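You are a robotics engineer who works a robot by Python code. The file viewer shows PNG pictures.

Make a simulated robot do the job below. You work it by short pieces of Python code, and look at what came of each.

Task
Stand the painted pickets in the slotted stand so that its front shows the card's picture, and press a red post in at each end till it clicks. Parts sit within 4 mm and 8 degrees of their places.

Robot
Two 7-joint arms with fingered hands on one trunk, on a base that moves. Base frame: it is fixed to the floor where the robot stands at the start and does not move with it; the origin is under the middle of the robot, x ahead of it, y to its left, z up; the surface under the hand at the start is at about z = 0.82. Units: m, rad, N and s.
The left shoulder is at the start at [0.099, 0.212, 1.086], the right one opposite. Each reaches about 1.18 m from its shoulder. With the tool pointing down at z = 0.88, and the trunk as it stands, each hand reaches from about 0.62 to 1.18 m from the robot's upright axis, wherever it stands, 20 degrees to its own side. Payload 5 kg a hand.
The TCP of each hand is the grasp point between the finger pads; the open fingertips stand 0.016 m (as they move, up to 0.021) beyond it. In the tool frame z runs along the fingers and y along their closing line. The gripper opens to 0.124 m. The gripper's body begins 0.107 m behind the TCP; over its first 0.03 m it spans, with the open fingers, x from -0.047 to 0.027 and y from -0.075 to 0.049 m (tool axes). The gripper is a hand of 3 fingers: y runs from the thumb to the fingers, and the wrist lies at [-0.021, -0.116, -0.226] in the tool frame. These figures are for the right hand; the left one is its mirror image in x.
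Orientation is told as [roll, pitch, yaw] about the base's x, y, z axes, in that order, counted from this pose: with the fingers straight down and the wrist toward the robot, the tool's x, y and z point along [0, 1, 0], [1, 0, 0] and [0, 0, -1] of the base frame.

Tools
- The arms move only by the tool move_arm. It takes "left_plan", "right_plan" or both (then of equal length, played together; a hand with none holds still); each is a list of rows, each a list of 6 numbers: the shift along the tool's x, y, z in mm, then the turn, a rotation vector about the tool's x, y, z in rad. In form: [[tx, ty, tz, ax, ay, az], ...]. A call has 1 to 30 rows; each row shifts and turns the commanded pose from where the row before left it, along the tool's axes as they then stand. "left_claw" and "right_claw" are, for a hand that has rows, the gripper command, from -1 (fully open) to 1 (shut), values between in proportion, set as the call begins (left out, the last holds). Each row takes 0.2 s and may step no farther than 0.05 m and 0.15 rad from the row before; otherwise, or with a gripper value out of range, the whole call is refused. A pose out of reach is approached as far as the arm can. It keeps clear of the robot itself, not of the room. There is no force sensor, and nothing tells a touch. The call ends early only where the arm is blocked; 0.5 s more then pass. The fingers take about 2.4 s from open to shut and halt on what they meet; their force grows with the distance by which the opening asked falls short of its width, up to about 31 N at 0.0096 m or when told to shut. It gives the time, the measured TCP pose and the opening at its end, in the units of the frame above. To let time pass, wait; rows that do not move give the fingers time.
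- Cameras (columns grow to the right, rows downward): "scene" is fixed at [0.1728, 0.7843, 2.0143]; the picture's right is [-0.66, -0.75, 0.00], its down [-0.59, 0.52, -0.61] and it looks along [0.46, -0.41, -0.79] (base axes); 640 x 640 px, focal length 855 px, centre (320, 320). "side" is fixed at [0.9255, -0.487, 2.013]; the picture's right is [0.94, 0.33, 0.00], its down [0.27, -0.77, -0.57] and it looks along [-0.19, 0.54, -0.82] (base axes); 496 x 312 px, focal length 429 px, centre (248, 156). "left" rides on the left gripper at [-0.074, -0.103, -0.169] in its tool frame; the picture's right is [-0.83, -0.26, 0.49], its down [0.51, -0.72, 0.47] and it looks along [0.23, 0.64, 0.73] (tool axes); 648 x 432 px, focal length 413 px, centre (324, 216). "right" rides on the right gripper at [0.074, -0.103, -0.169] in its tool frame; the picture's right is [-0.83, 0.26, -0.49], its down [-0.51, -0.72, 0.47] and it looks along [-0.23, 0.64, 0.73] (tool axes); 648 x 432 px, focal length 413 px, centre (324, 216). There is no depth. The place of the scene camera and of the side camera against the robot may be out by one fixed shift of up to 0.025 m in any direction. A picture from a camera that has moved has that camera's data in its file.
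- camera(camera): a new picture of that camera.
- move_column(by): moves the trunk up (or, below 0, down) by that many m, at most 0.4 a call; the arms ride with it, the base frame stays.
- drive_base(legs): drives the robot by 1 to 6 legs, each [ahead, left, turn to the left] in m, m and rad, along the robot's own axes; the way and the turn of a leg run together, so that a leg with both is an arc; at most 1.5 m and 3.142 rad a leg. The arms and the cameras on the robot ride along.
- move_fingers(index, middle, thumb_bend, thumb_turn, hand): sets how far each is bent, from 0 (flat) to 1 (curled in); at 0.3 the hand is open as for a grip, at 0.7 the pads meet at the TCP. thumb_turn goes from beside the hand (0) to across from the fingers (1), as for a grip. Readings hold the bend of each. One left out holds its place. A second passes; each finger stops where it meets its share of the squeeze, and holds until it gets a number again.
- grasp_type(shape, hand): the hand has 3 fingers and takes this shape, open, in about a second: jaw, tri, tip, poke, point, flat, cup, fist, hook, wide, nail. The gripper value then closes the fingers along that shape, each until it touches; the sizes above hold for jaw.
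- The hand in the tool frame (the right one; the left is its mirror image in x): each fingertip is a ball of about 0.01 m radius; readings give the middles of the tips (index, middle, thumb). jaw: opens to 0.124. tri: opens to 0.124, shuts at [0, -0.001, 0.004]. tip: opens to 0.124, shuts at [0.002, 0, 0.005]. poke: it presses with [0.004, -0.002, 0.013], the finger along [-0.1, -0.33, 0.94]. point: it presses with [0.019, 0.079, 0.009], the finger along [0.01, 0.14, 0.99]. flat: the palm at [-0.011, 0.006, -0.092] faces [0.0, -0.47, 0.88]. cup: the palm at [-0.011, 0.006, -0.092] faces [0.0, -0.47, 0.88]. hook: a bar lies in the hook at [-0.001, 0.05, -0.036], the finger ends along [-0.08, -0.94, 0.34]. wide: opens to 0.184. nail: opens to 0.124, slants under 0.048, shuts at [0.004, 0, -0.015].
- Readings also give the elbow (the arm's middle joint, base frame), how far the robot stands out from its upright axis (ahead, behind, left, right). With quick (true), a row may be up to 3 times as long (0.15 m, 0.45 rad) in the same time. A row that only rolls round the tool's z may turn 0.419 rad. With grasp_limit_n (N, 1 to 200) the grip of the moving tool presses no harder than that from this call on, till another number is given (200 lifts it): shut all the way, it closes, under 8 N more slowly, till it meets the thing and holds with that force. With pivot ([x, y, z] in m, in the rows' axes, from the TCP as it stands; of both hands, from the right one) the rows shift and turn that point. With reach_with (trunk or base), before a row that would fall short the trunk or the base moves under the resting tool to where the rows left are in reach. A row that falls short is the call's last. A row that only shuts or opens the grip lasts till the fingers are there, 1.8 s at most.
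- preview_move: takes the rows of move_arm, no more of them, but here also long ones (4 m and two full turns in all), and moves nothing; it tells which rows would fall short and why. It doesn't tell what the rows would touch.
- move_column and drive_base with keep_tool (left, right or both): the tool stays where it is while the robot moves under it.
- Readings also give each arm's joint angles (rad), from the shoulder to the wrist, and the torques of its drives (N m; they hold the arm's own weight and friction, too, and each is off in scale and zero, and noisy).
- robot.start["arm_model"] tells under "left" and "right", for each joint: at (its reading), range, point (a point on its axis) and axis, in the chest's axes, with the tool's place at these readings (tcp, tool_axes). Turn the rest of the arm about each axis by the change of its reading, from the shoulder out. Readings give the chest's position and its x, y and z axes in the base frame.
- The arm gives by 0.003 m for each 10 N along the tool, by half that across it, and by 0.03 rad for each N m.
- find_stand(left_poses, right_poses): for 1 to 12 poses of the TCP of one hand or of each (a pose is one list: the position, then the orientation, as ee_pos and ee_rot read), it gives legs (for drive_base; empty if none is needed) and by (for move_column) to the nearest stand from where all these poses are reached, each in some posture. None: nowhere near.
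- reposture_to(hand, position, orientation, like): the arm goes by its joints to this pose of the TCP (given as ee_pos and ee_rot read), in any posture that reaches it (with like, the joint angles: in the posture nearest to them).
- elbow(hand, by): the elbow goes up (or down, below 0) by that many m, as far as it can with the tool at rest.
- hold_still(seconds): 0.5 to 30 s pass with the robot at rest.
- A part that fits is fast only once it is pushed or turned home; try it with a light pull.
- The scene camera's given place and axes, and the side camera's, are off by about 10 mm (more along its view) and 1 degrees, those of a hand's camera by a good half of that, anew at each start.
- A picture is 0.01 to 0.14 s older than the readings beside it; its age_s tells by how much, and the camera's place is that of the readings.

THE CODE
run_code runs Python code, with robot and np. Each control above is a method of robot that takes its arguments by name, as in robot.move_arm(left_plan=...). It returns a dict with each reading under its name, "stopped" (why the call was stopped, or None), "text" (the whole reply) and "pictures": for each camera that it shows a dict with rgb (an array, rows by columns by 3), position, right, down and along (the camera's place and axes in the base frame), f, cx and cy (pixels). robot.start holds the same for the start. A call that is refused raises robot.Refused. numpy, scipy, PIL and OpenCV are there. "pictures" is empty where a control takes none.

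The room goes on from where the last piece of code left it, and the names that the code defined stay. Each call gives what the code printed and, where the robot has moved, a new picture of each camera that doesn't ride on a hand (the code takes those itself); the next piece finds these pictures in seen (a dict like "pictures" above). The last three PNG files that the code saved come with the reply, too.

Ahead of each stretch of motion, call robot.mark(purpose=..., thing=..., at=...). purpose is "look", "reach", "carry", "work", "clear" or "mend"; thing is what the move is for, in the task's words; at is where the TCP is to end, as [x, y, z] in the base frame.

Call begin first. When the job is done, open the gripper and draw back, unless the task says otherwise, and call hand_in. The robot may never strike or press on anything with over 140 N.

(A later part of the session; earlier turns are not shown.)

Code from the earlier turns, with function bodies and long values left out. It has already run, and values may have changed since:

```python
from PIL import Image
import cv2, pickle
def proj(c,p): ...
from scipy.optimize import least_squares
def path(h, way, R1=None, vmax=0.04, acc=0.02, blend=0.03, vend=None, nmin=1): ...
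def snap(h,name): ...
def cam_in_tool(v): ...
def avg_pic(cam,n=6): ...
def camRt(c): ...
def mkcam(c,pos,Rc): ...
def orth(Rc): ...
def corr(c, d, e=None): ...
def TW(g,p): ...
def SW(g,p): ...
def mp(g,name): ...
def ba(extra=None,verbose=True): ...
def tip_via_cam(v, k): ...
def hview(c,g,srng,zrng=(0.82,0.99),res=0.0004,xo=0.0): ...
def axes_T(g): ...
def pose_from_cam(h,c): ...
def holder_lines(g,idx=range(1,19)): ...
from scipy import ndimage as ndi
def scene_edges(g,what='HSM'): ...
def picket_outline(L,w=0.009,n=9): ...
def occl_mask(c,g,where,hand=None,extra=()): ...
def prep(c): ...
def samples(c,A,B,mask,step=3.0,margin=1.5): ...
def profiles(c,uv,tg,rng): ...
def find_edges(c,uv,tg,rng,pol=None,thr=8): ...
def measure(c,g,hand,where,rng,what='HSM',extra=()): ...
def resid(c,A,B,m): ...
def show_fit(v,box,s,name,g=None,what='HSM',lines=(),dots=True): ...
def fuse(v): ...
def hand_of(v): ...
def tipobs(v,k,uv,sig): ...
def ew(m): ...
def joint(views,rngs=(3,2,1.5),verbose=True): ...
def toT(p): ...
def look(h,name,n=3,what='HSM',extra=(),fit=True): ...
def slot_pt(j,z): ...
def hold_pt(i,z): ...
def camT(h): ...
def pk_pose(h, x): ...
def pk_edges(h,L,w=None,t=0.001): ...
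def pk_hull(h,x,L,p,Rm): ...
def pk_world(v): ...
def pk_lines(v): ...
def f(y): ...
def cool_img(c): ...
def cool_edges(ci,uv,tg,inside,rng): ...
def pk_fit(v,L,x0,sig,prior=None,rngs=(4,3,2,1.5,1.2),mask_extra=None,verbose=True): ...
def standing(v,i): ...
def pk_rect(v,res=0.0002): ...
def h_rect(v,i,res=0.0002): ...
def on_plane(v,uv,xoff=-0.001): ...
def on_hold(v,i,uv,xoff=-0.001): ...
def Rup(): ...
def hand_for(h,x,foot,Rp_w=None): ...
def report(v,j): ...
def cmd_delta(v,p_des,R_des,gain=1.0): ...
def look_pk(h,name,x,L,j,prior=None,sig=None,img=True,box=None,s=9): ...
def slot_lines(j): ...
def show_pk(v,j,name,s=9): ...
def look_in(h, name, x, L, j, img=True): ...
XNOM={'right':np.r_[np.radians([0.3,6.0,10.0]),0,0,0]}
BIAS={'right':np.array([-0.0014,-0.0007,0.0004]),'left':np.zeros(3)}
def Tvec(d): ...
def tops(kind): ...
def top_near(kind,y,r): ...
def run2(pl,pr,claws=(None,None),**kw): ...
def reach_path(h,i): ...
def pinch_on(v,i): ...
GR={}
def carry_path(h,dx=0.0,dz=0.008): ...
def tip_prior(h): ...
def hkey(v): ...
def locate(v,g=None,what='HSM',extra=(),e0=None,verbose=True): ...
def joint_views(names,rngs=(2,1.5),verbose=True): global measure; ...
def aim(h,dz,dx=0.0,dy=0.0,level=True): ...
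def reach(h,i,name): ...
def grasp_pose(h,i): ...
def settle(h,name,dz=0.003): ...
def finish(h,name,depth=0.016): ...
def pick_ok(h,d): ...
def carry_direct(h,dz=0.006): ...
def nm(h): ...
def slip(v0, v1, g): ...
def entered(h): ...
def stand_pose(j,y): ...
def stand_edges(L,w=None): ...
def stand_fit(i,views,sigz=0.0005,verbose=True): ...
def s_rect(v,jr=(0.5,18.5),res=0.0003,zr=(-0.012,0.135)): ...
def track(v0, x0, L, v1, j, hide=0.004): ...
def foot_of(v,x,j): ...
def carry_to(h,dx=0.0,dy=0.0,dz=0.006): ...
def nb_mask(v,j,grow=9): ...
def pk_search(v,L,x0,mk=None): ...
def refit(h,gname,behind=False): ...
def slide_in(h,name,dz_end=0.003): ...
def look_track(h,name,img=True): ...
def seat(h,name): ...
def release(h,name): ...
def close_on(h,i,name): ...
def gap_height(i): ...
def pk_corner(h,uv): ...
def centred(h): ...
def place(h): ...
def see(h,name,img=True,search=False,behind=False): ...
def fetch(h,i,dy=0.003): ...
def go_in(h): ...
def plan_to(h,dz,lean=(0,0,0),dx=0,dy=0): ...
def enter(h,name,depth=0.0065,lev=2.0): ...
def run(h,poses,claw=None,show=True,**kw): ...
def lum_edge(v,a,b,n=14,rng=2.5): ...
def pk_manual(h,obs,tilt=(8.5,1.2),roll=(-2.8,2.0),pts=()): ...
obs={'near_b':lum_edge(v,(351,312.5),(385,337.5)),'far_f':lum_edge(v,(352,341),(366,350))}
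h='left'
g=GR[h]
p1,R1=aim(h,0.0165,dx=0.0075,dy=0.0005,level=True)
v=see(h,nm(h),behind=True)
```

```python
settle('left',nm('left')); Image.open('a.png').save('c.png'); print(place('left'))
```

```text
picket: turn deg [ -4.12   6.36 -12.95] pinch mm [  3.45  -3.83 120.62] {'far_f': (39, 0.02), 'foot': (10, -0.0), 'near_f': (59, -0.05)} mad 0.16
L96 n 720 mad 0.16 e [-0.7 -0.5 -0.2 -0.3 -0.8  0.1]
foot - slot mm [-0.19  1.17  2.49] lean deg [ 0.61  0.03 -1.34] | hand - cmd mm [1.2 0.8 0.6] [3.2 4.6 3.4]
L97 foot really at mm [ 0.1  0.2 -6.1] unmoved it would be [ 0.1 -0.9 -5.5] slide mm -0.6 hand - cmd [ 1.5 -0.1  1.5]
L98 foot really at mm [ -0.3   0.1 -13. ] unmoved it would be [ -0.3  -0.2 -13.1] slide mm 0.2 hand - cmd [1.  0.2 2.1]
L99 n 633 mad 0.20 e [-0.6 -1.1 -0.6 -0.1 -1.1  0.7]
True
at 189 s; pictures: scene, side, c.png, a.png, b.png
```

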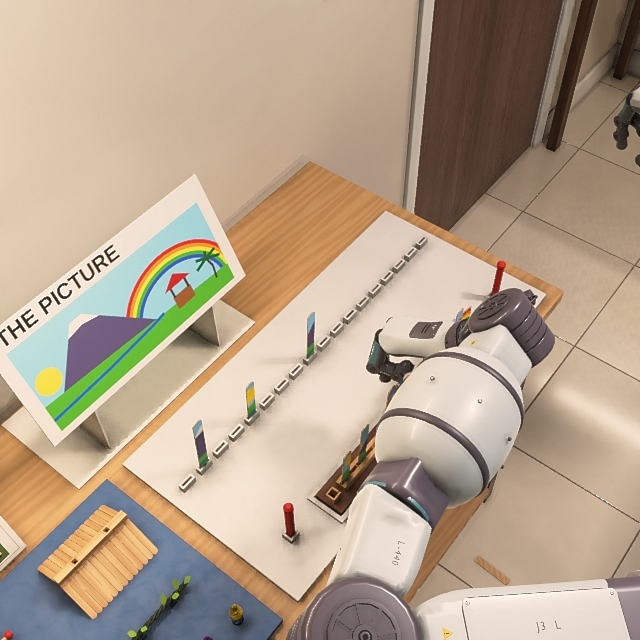

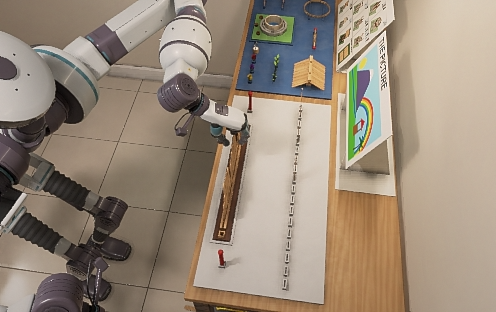

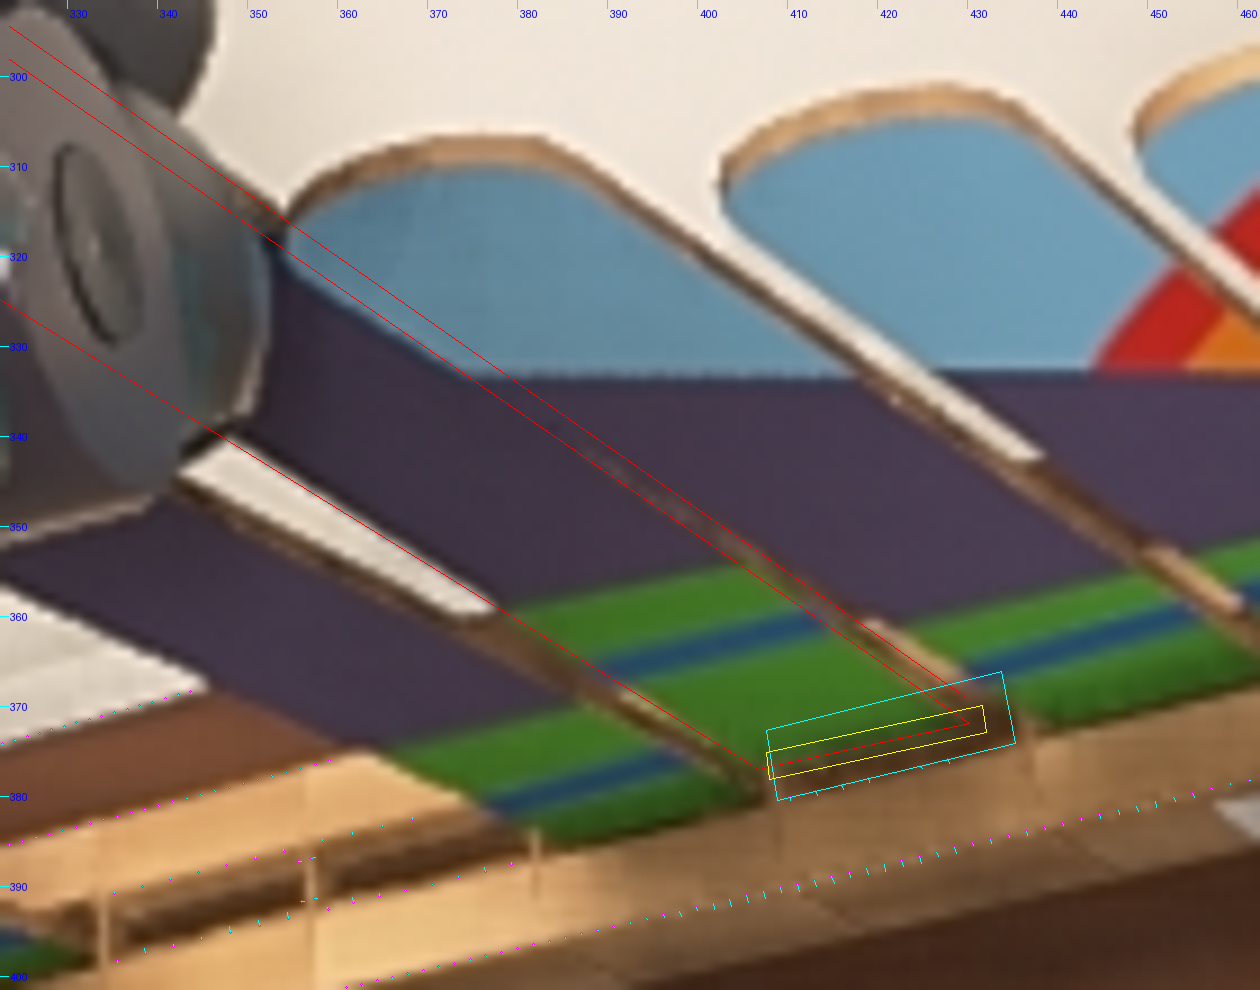

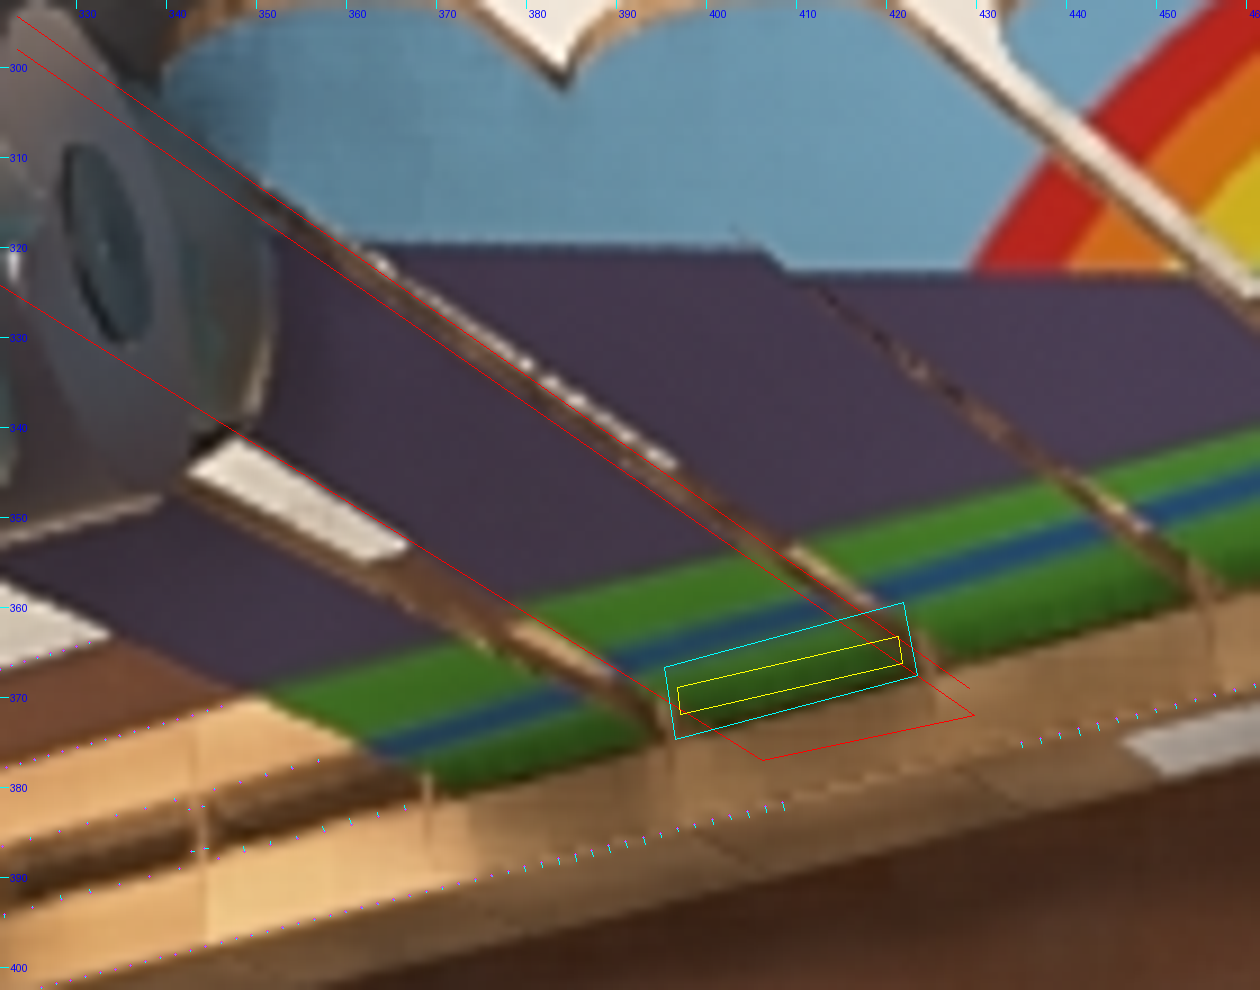

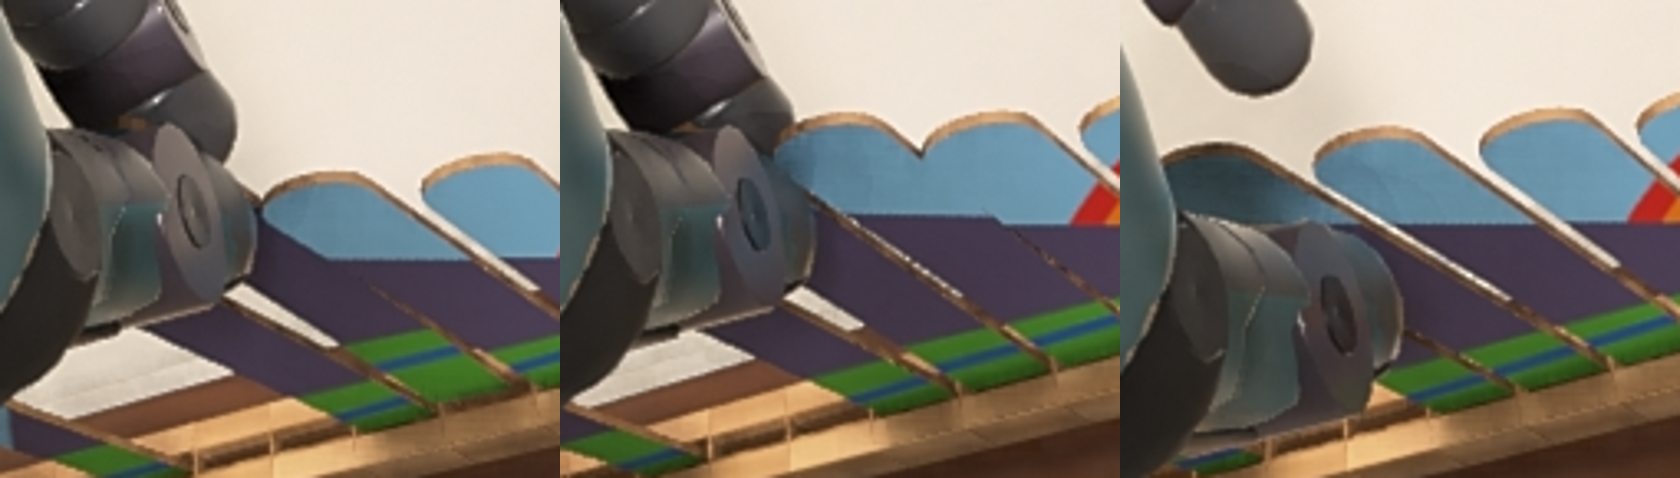

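```python
BIAS['left']=np.array([0.0006,-0.0003,-0.0003])
def fetch(h,i,dy=0.002,dx=0.010):
    v,d=reach(h,i,nm(h))
    if not pick_ok(h,d): print('CHECK PICK'); return False
    close_on(h,i,nm(h))
    if h=='left': GR[h]['x'][0]=np.radians(-3.6)
    if carry_to(h,dx=dx,dy=dy,dz=gap_height(i)) is None: return False
    see(h,nm(h),search=True,behind=True); return True
print(fetch('left',9,dy=0.0))
```

```text
L100 n 488 mad 0.11 e [-0.5  0.5  0.8  0.9  0.2 -0.2]
pinch on picket mm [  1.5  -0.4 -12.5] | hand - cmd [ 0.6 -0.7  0.2] [-0.9  4.2 -4.9]
opening 0.0 [[-0.0035, 0.0072, 0.0052], [0.0126, -0.0042, -0.0584], [-0.0004, -0.0102, 0.0032]]
L101 n 525 mad 0.16 e [-1.1  0.4  0.3  1.  -0.2 -0.9]
pinch on picket mm [  1.5  -0.4 -12.1] | hand - cmd [ 0.6 -0.7  0.6] [-1.8  4.6 -4.7]
picket: turn deg [ -3.39   7.49 -12.24] pinch mm [  2.08  -3.04 114.19] {'far_f': (41, -0.14), 'foot': (10, -0.04), 'near_f': (93, -0.05)} mad 0.18
L102 n 684 mad 0.15 e [-1.3  0.2 -0.   0.   0.2  0.4]
foot - slot mm [8.72 1.03 8.13] lean deg [ 0.4   0.05 -0.95] | hand - cmd mm [ 0.4 -0.8  0.8] [2.1 0.4 1.2]
True
at 196 s; pictures: scene, side, c.png, a.png
```

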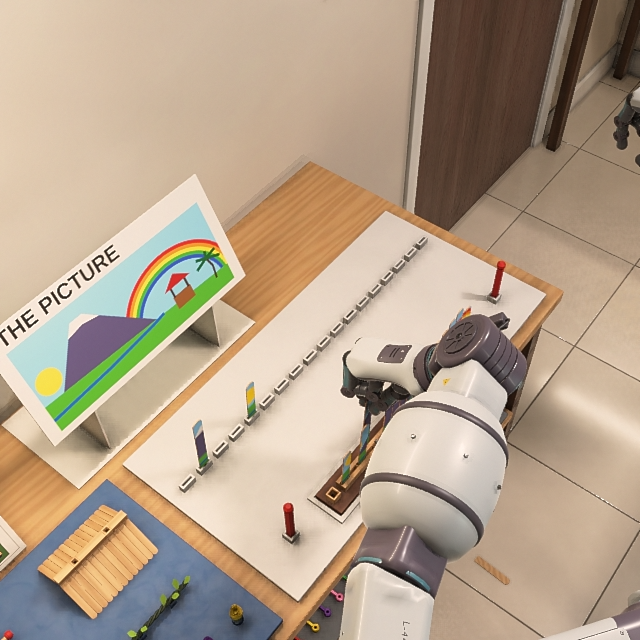

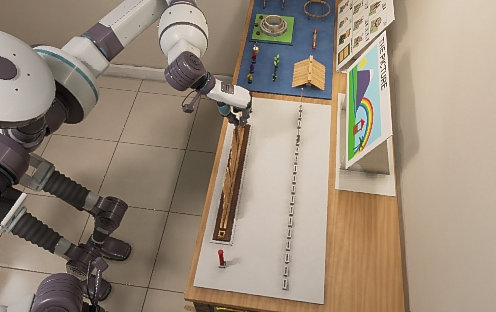

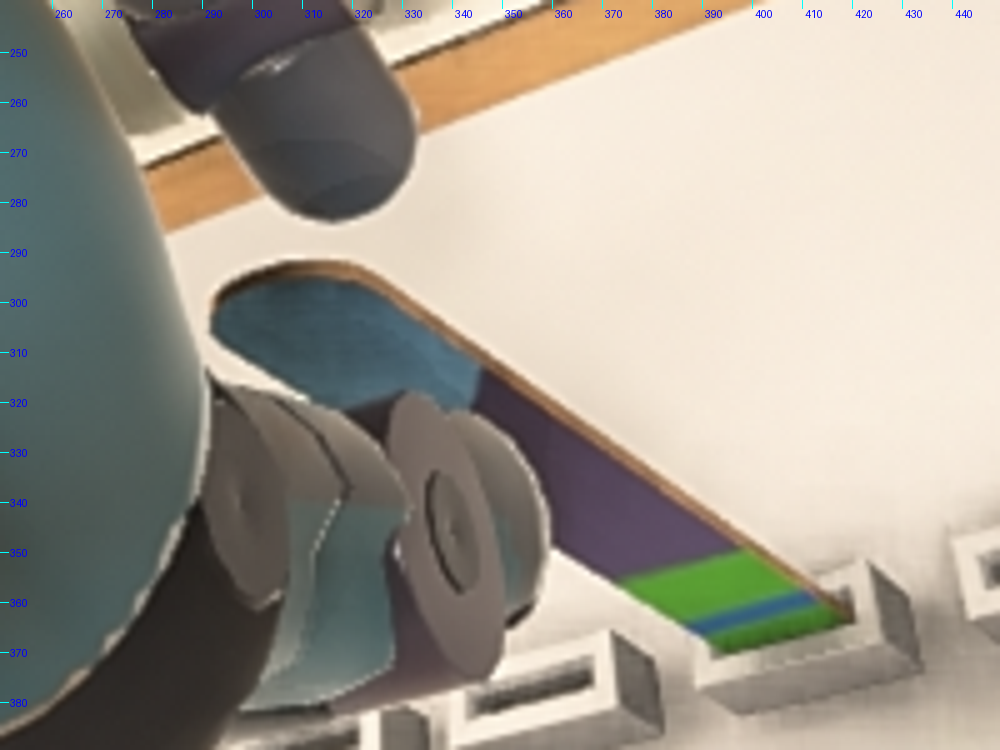

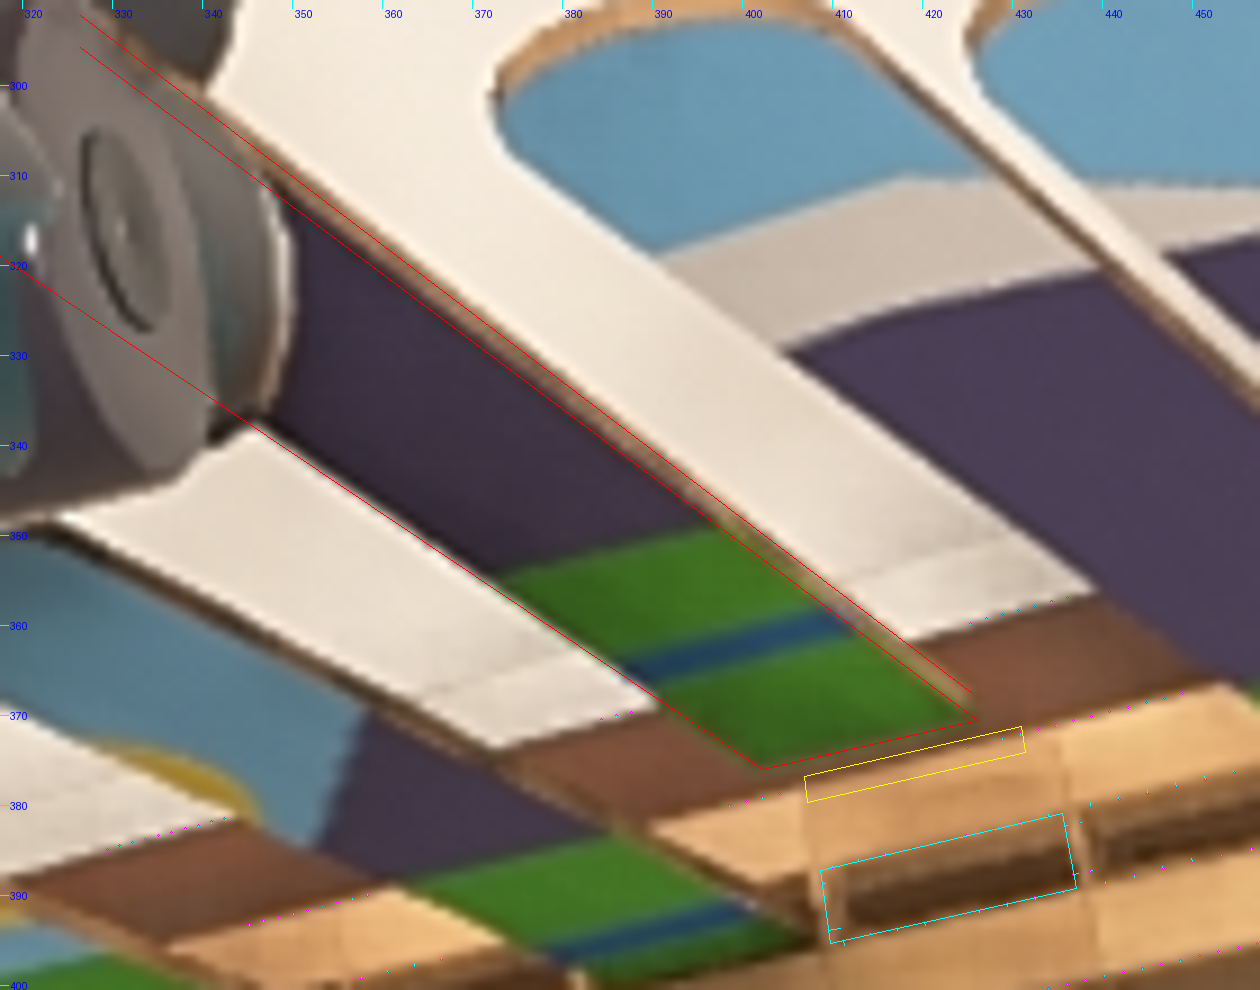

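```python
print(go_in('left'))
```

```text
picket: turn deg [ -3.48   7.47 -12.08] pinch mm [  2.25  -3.   114.19] {'far_f': (42, 0.06), 'foot': (10, -0.05), 'near_f': (97, 0.01)} mad 0.16
L103 n 674 mad 0.16 e [-0.9 -1.2 -0.9  0.  -0.1 -0.7]
foot - slot mm [-1.32  0.22  3.51] lean deg [ 0.03  0.44 -0.83] | hand - cmd mm [ 0.2 -0.6  1.3] [ 2.   8.4 -3.2]
L104 foot really at mm [-0.1 -0.2 -6.4] unmoved it would be [ 0.4 -0.  -6.4] slide mm 0.0 hand - cmd [ 0.8 -0.7  1.4]
L105 foot really at mm [ -0.3  -0.5 -13.8] unmoved it would be [  0.3  -0.4 -14. ] slide mm 0.2 hand - cmd [ 0.9 -1.   1.7]
L106 n 618 mad 0.16 e [-1.2  0.3 -0.1 -0.3 -0.4  0.5]
True
at 200 s; pictures: scene, side, c.png, a.png, b.png
```

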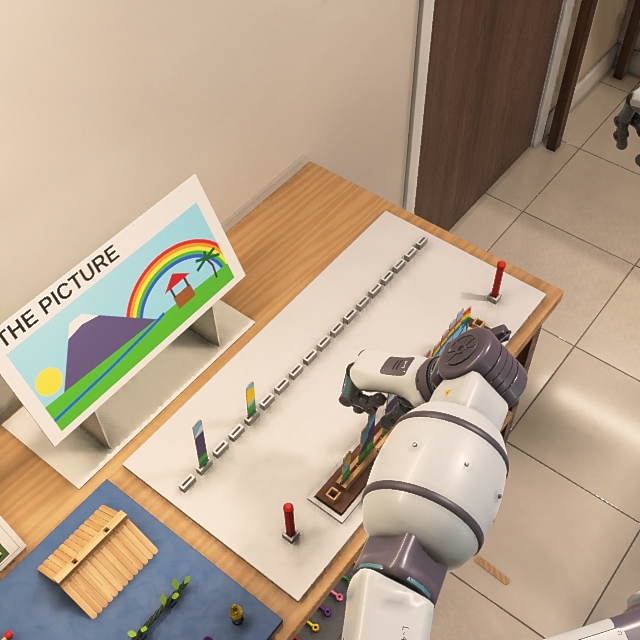

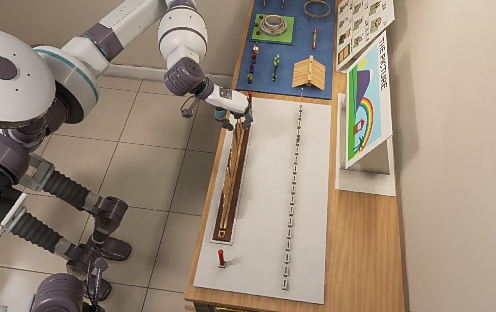

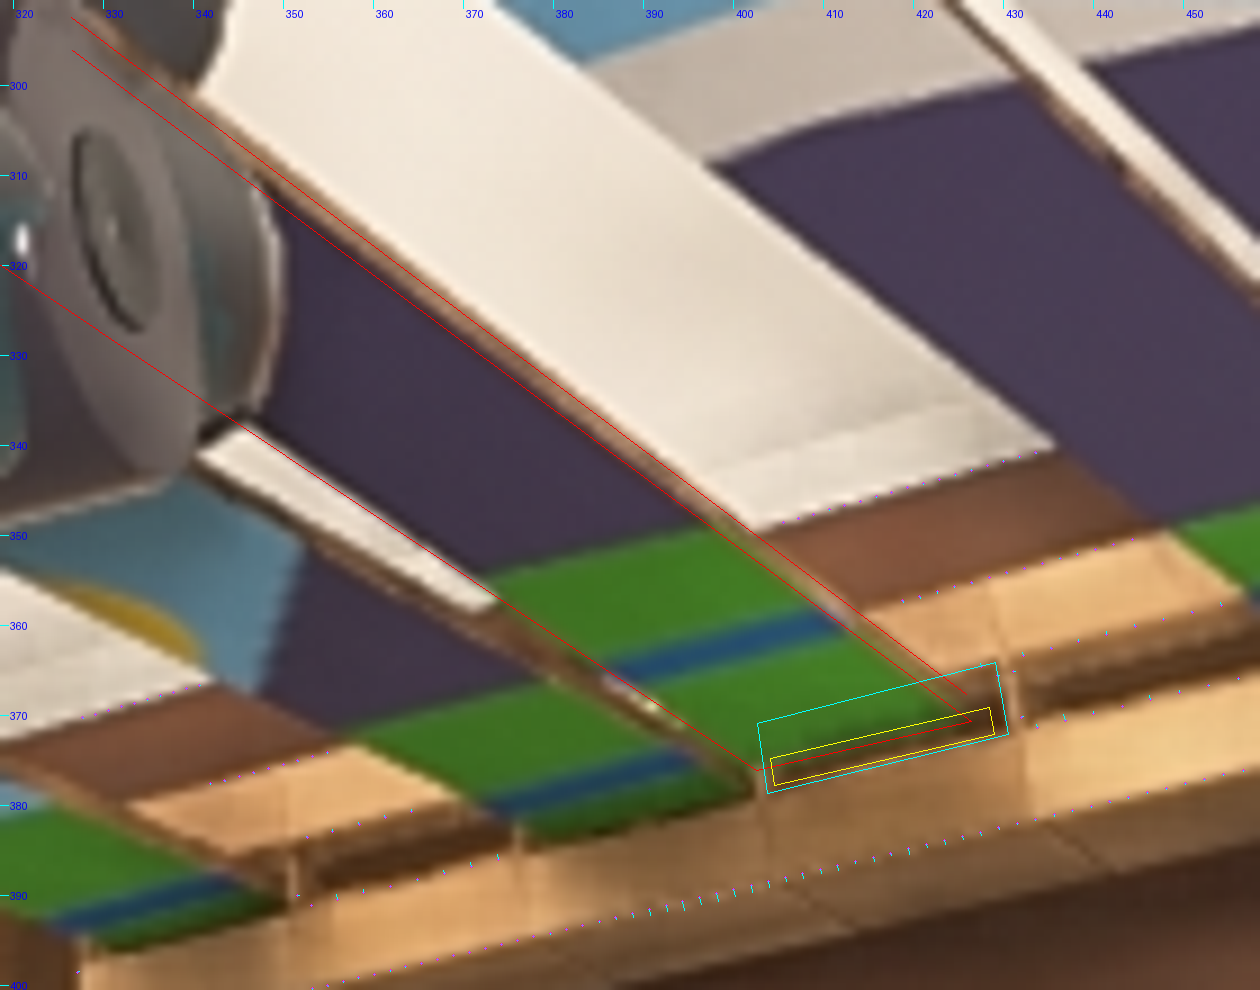

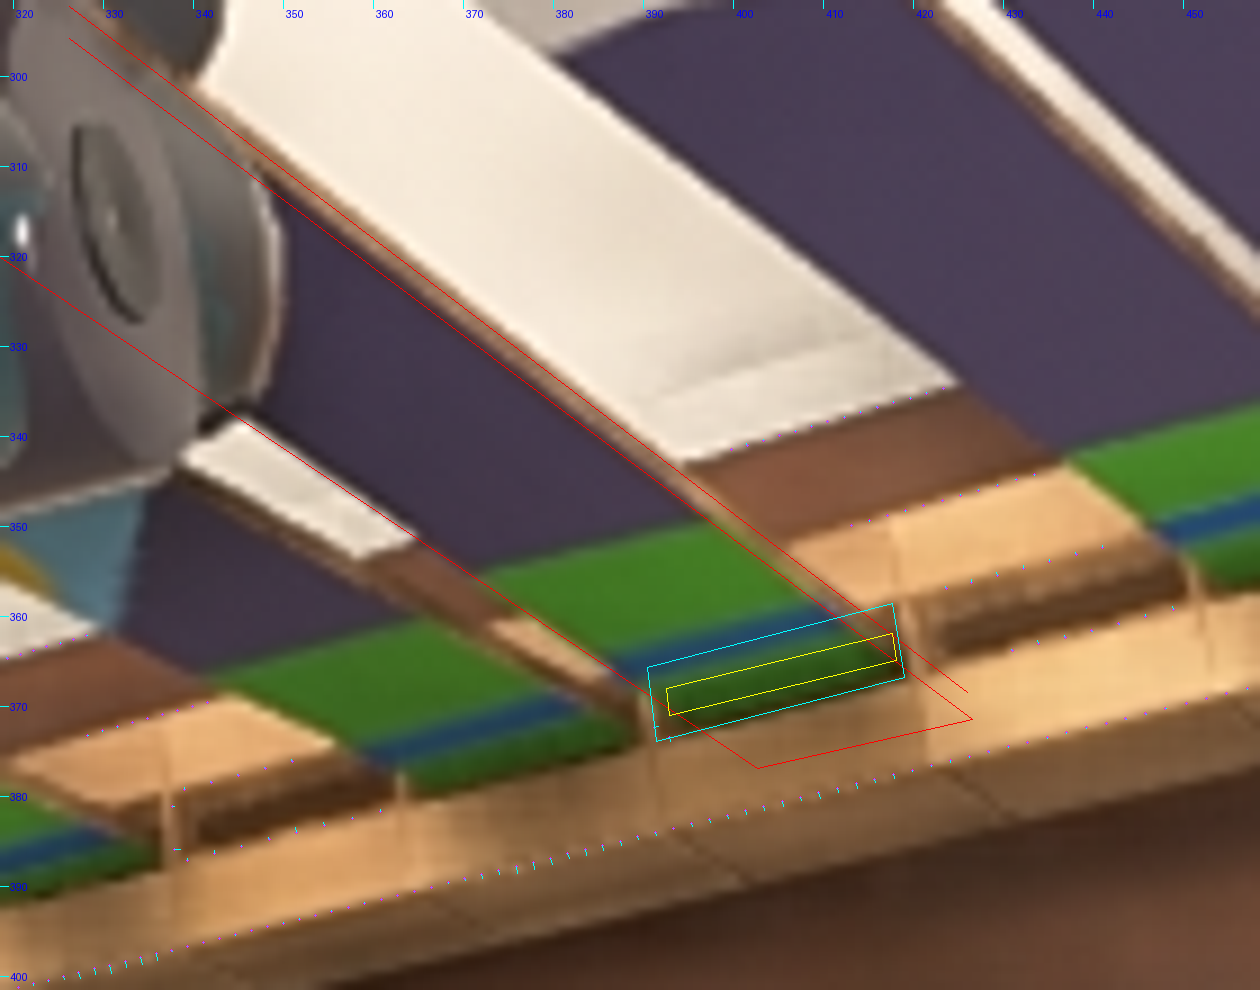

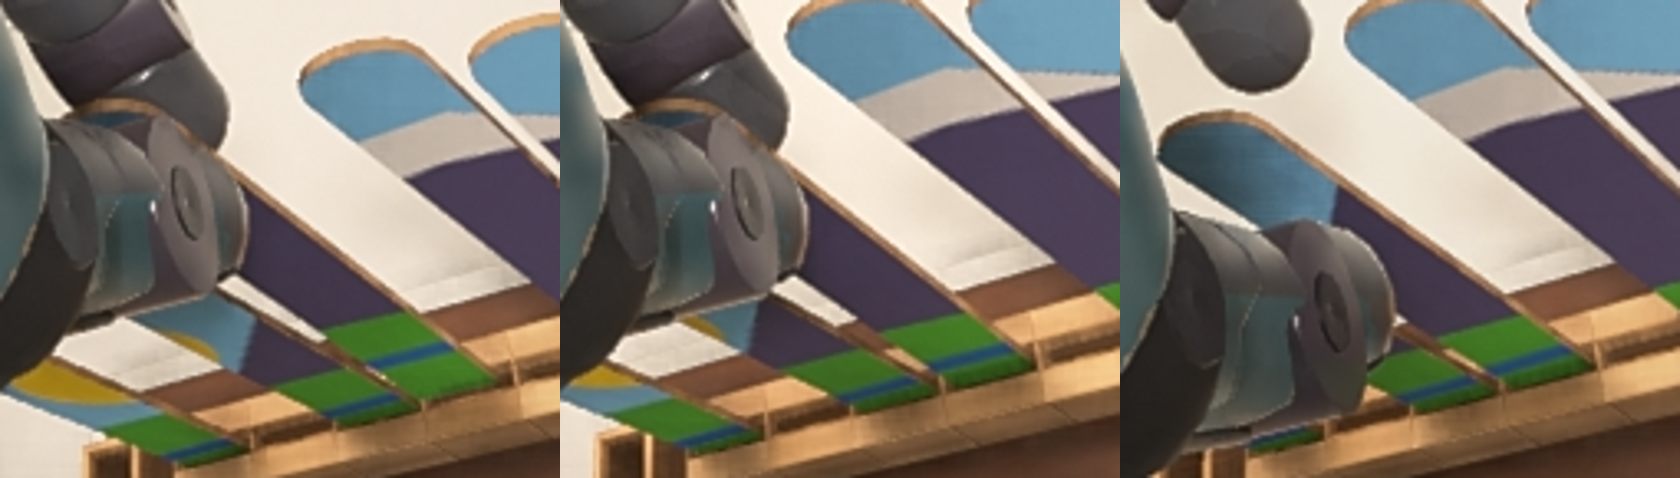

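```python
BIAS['left']=np.array([0.0006,-0.0008,-0.0003])
print(fetch('left',2,dy=0.0015,dx=0.010))
```

```text
L107 n 386 mad 0.13 e [-0.7  0.1 -1.   0.2 -0.5 -0.2]
pinch on picket mm [  2.3  -0.3 -10.8] | hand - cmd [ 1.4 -1.2  1.9] [4.  2.4 1.1]
opening 0.0008 [[-0.0039, 0.0067, 0.0053], [0.0129, -0.0037, -0.0593], [-0.0002, -0.01, 0.0026]]
L108 n 385 mad 0.14 e [-0.2  0.5 -0.7  0.2 -0.3 -0.2]
pinch on picket mm [  2.1  -0.7 -11.2] | hand - cmd [ 1.2 -1.5  1.5] [3.6 2.3 0.8]
picket: turn deg [ -3.39   8.35 -11.44] pinch mm [  1.19  -2.81 128.12] {'far_f': (44, -0.11), 'foot': (8, -0.04), 'near_f': (5, -0.51)} mad 0.27
L109 n 585 mad 0.16 e [ 0.2 -1.9  0.5  0.9  0.3  0.5]
foot - slot mm [ 7.51  1.85 13.77] lean deg [ 0.09  0.82 -0.19] | hand - cmd mm [-0.  -0.8  1.4] [-0.7 -1.   0.2]
True
at 208 s; pictures: scene, side, c.png, a.png
```

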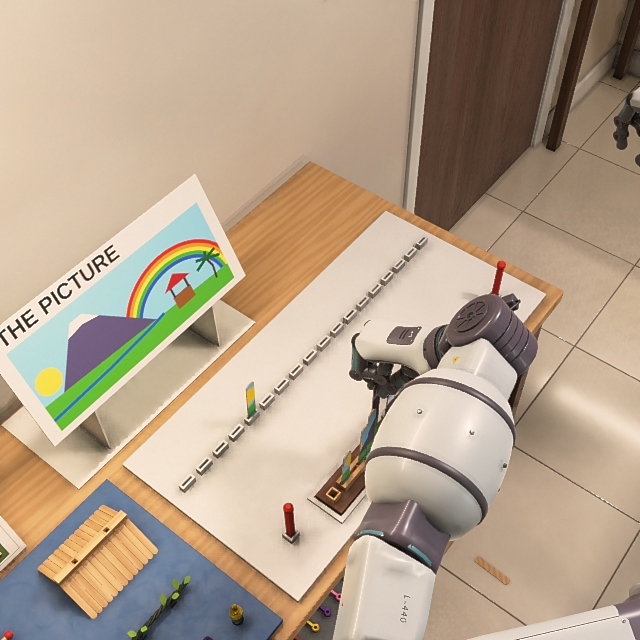

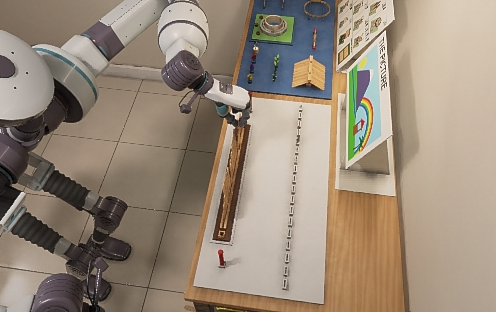

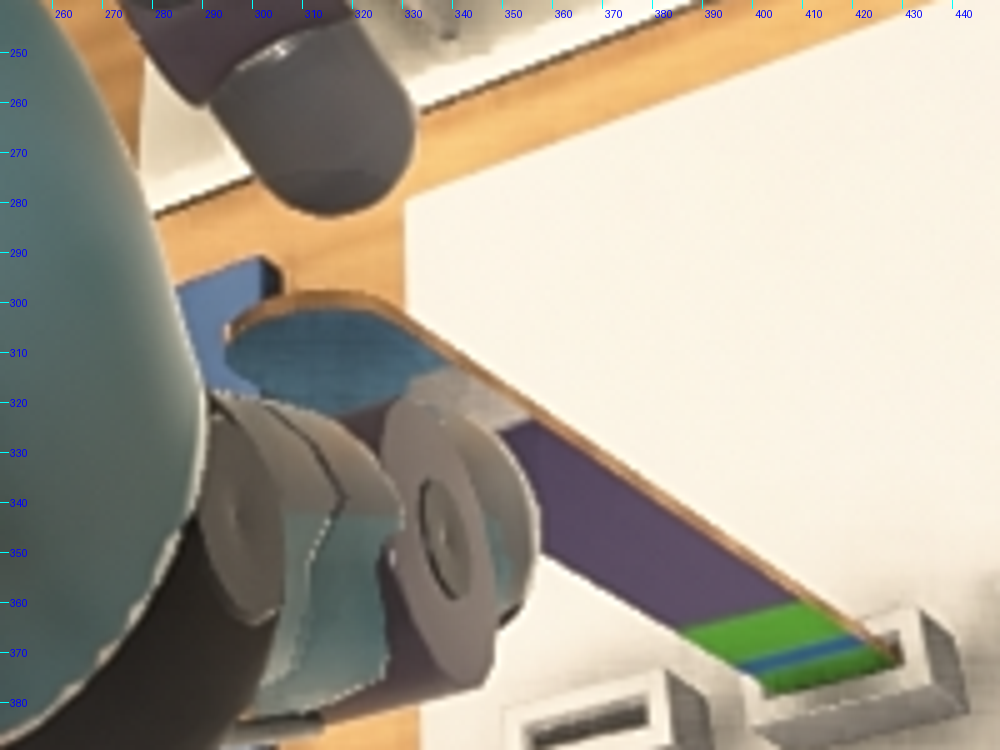

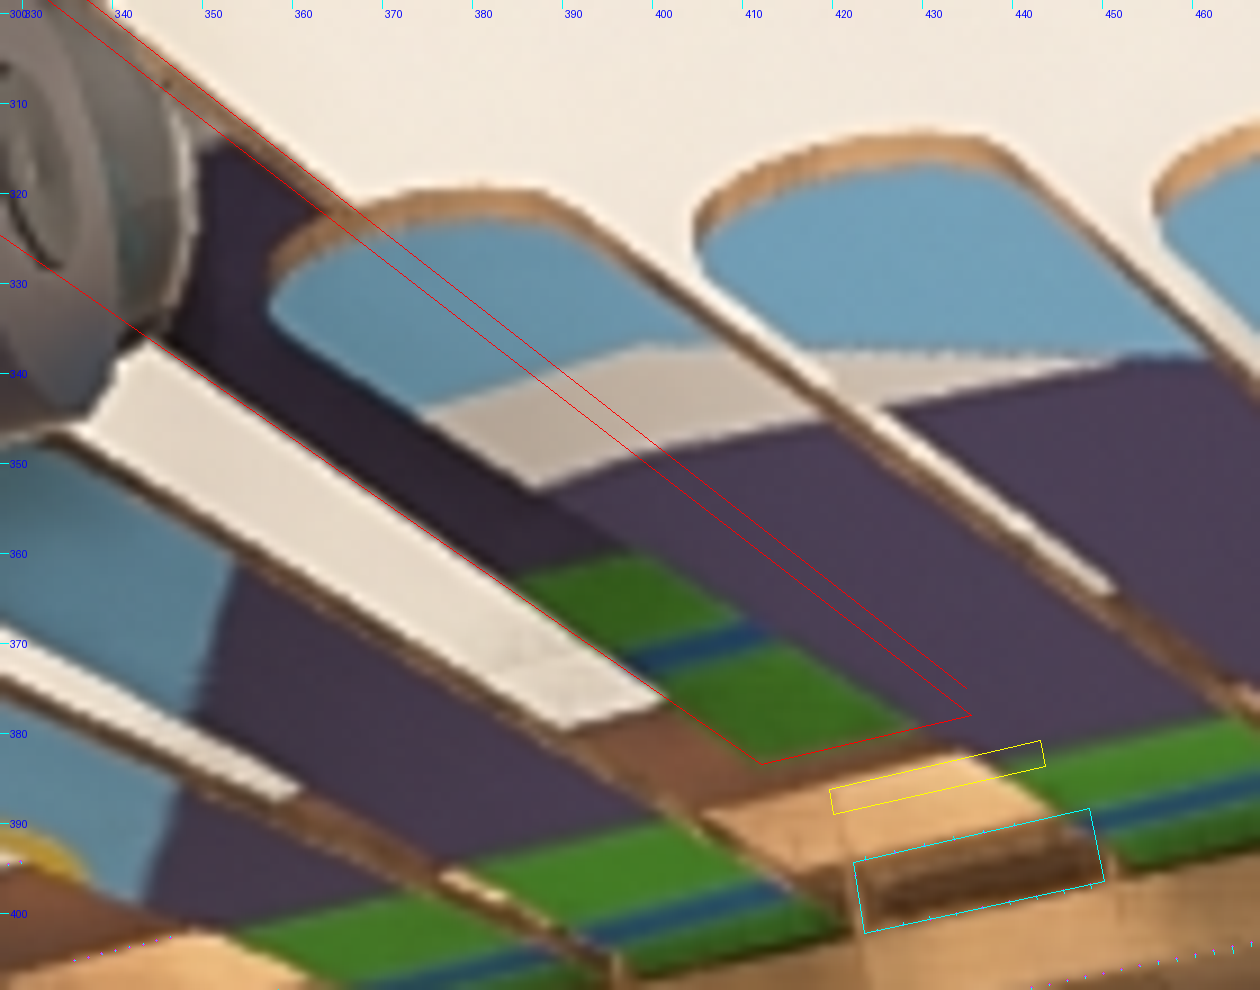

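```python
print(go_in('left'))
```

```text
picket: turn deg [ -3.55   8.41 -11.82] pinch mm [  1.19  -2.85 128.11] {'far_f': (58, -0.42), 'foot': (10, 0.0), 'near_f': (101, 0.02)} mad 0.26
L110 n 623 mad 0.15 e [-0.7 -0.7 -0.8 -0.8 -0.1 -1. ]
foot - slot mm [-0.82  0.95  2.91] lean deg [ 0.22  0.5  -0.58] | hand - cmd mm [ 0.3 -0.4  1.3] [ 3.9  7.5 -0.3]
L111 foot really at mm [ 0.3 -0.7 -5.6] unmoved it would be [ 1.2 -0.9 -5.4] slide mm -0.2 hand - cmd [ 1.  -0.5  2.4]
L112 foot really at mm [  0.1  -0.6 -14.6] unmoved it would be [  0.   -1.4 -14.7] slide mm 0.1 hand - cmd [ 0.4 -1.2  1.9]
L113 n 599 mad 0.20 e [-0.5 -0.4  0.3 -0.1 -0.4  1.4]
True
at 212 s; pictures: scene, side, c.png, a.png, b.png
```

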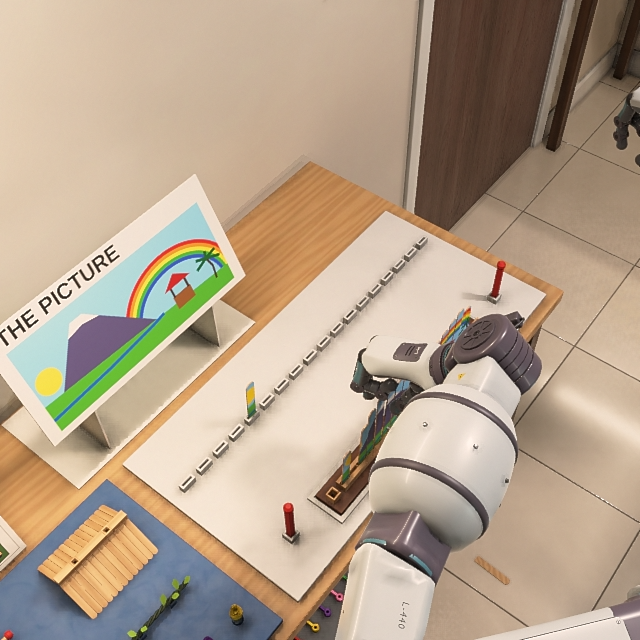

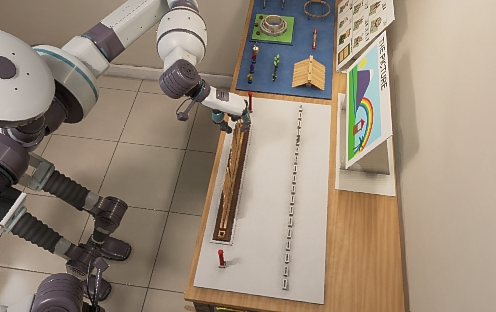

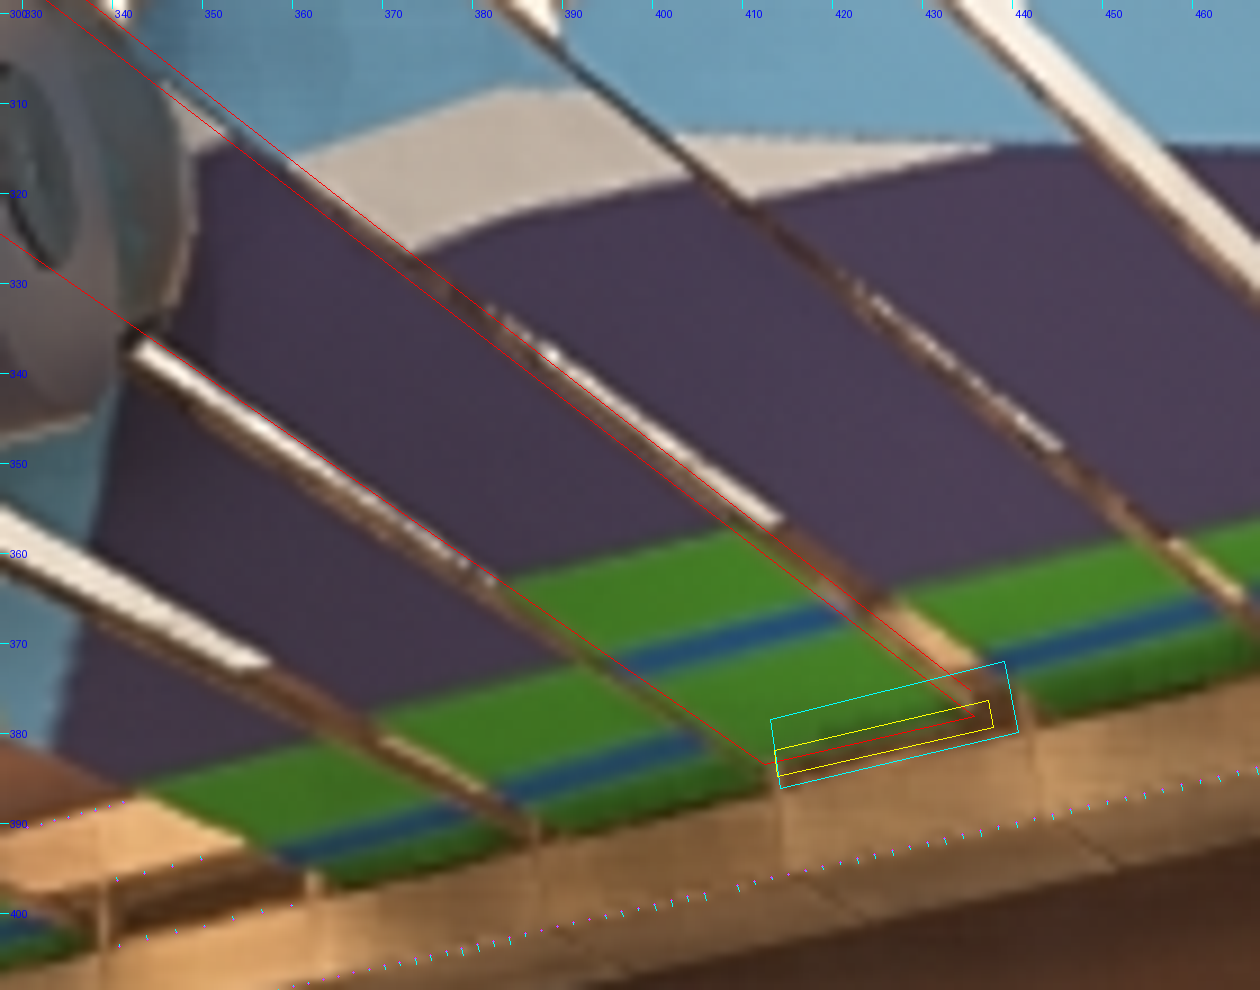

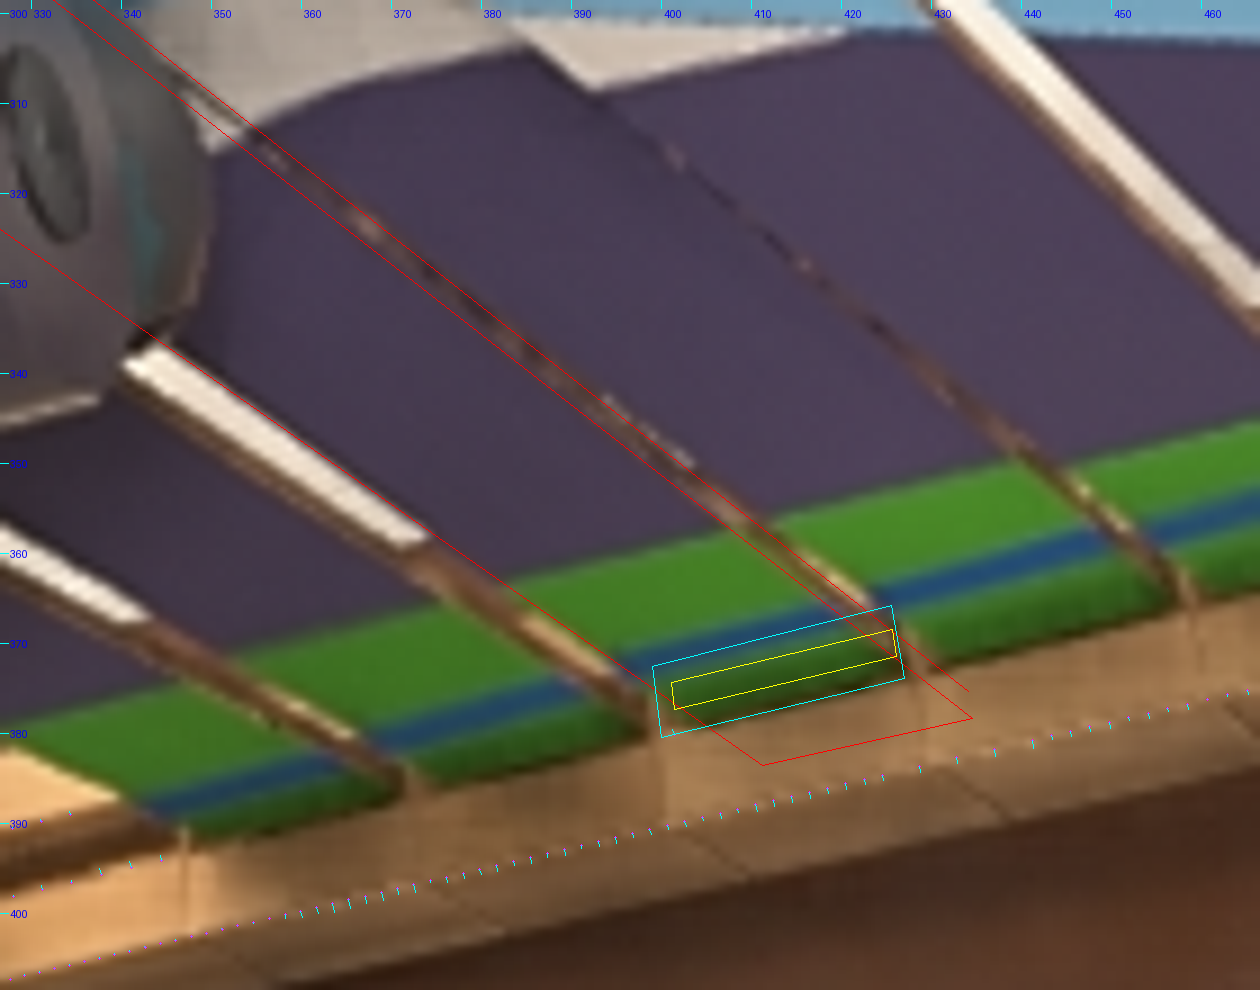

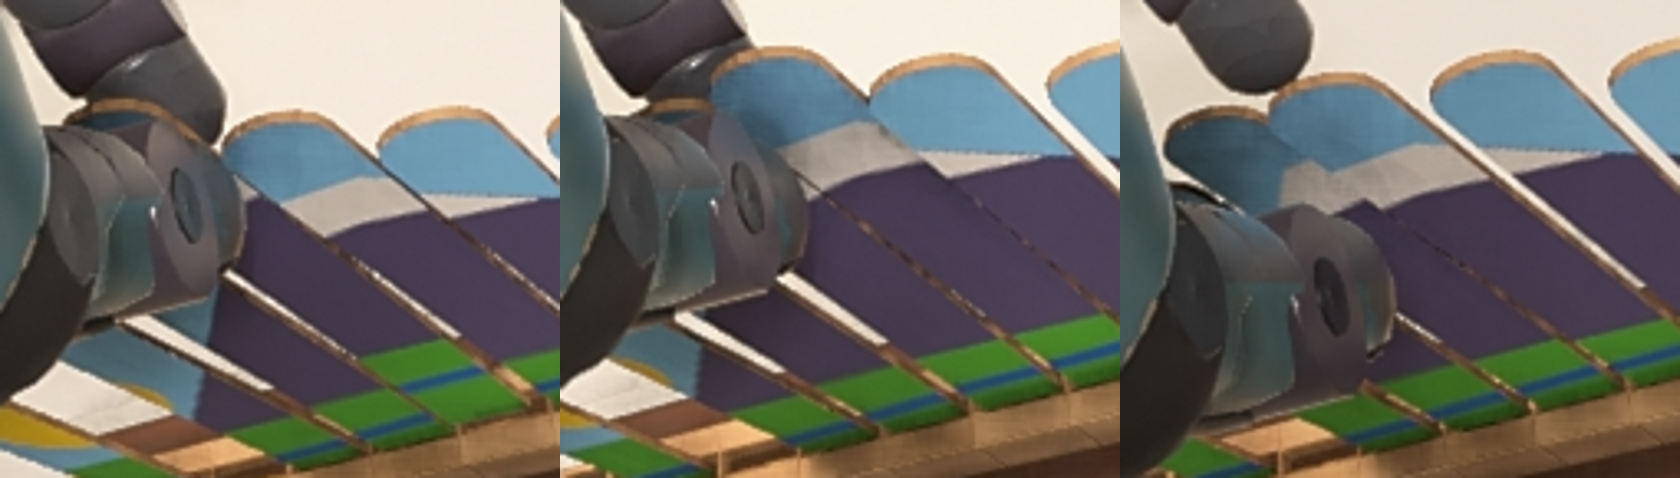

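```python
BIAS['left']=np.array([0.0008,-0.0014,0.0005])
print(fetch('left',5,dy=0.0012,dx=0.011))
```

```text
L114 n 386 mad 0.14 e [-0.6 -0.6 -1.4  1.1 -0.7 -0.5]
pinch on picket mm [  0.3  -0.4 -11.9] | hand - cmd [-0.3 -1.8  1.6] [0.9 3.9 2. ]
opening 0.0 [[-0.003, 0.0068, 0.0048], [0.0124, -0.0033, -0.0642], [0.0008, -0.0089, 0.0027]]
L115 n 499 mad 0.19 e [-0.6  0.  -0.7  1.3 -0.2 -1.2]
pinch on picket mm [  0.2  -0.2 -12.8] | hand - cmd [-0.5 -1.6  0.7] [-0.1  3.3  1.9]
picket: turn deg [ -4.01   7.93 -11.2 ] pinch mm [ 0.64 -2.29 90.53] {'far_f': (48, -0.0), 'foot': (4, 0.0)} mad 0.15
L116 n 631 mad 0.19 e [-0.8 -1.4  0.   0.6  0.3 -4.3]
foot - slot mm [ 9.78  0.57 21.88] lean deg [-0.45  0.52  0.04] | hand - cmd mm [ 0.5 -1.4  1.4] [-0.6  2.2  0.8]
True
at 219 s; pictures: scene, side, c.png, a.png
```

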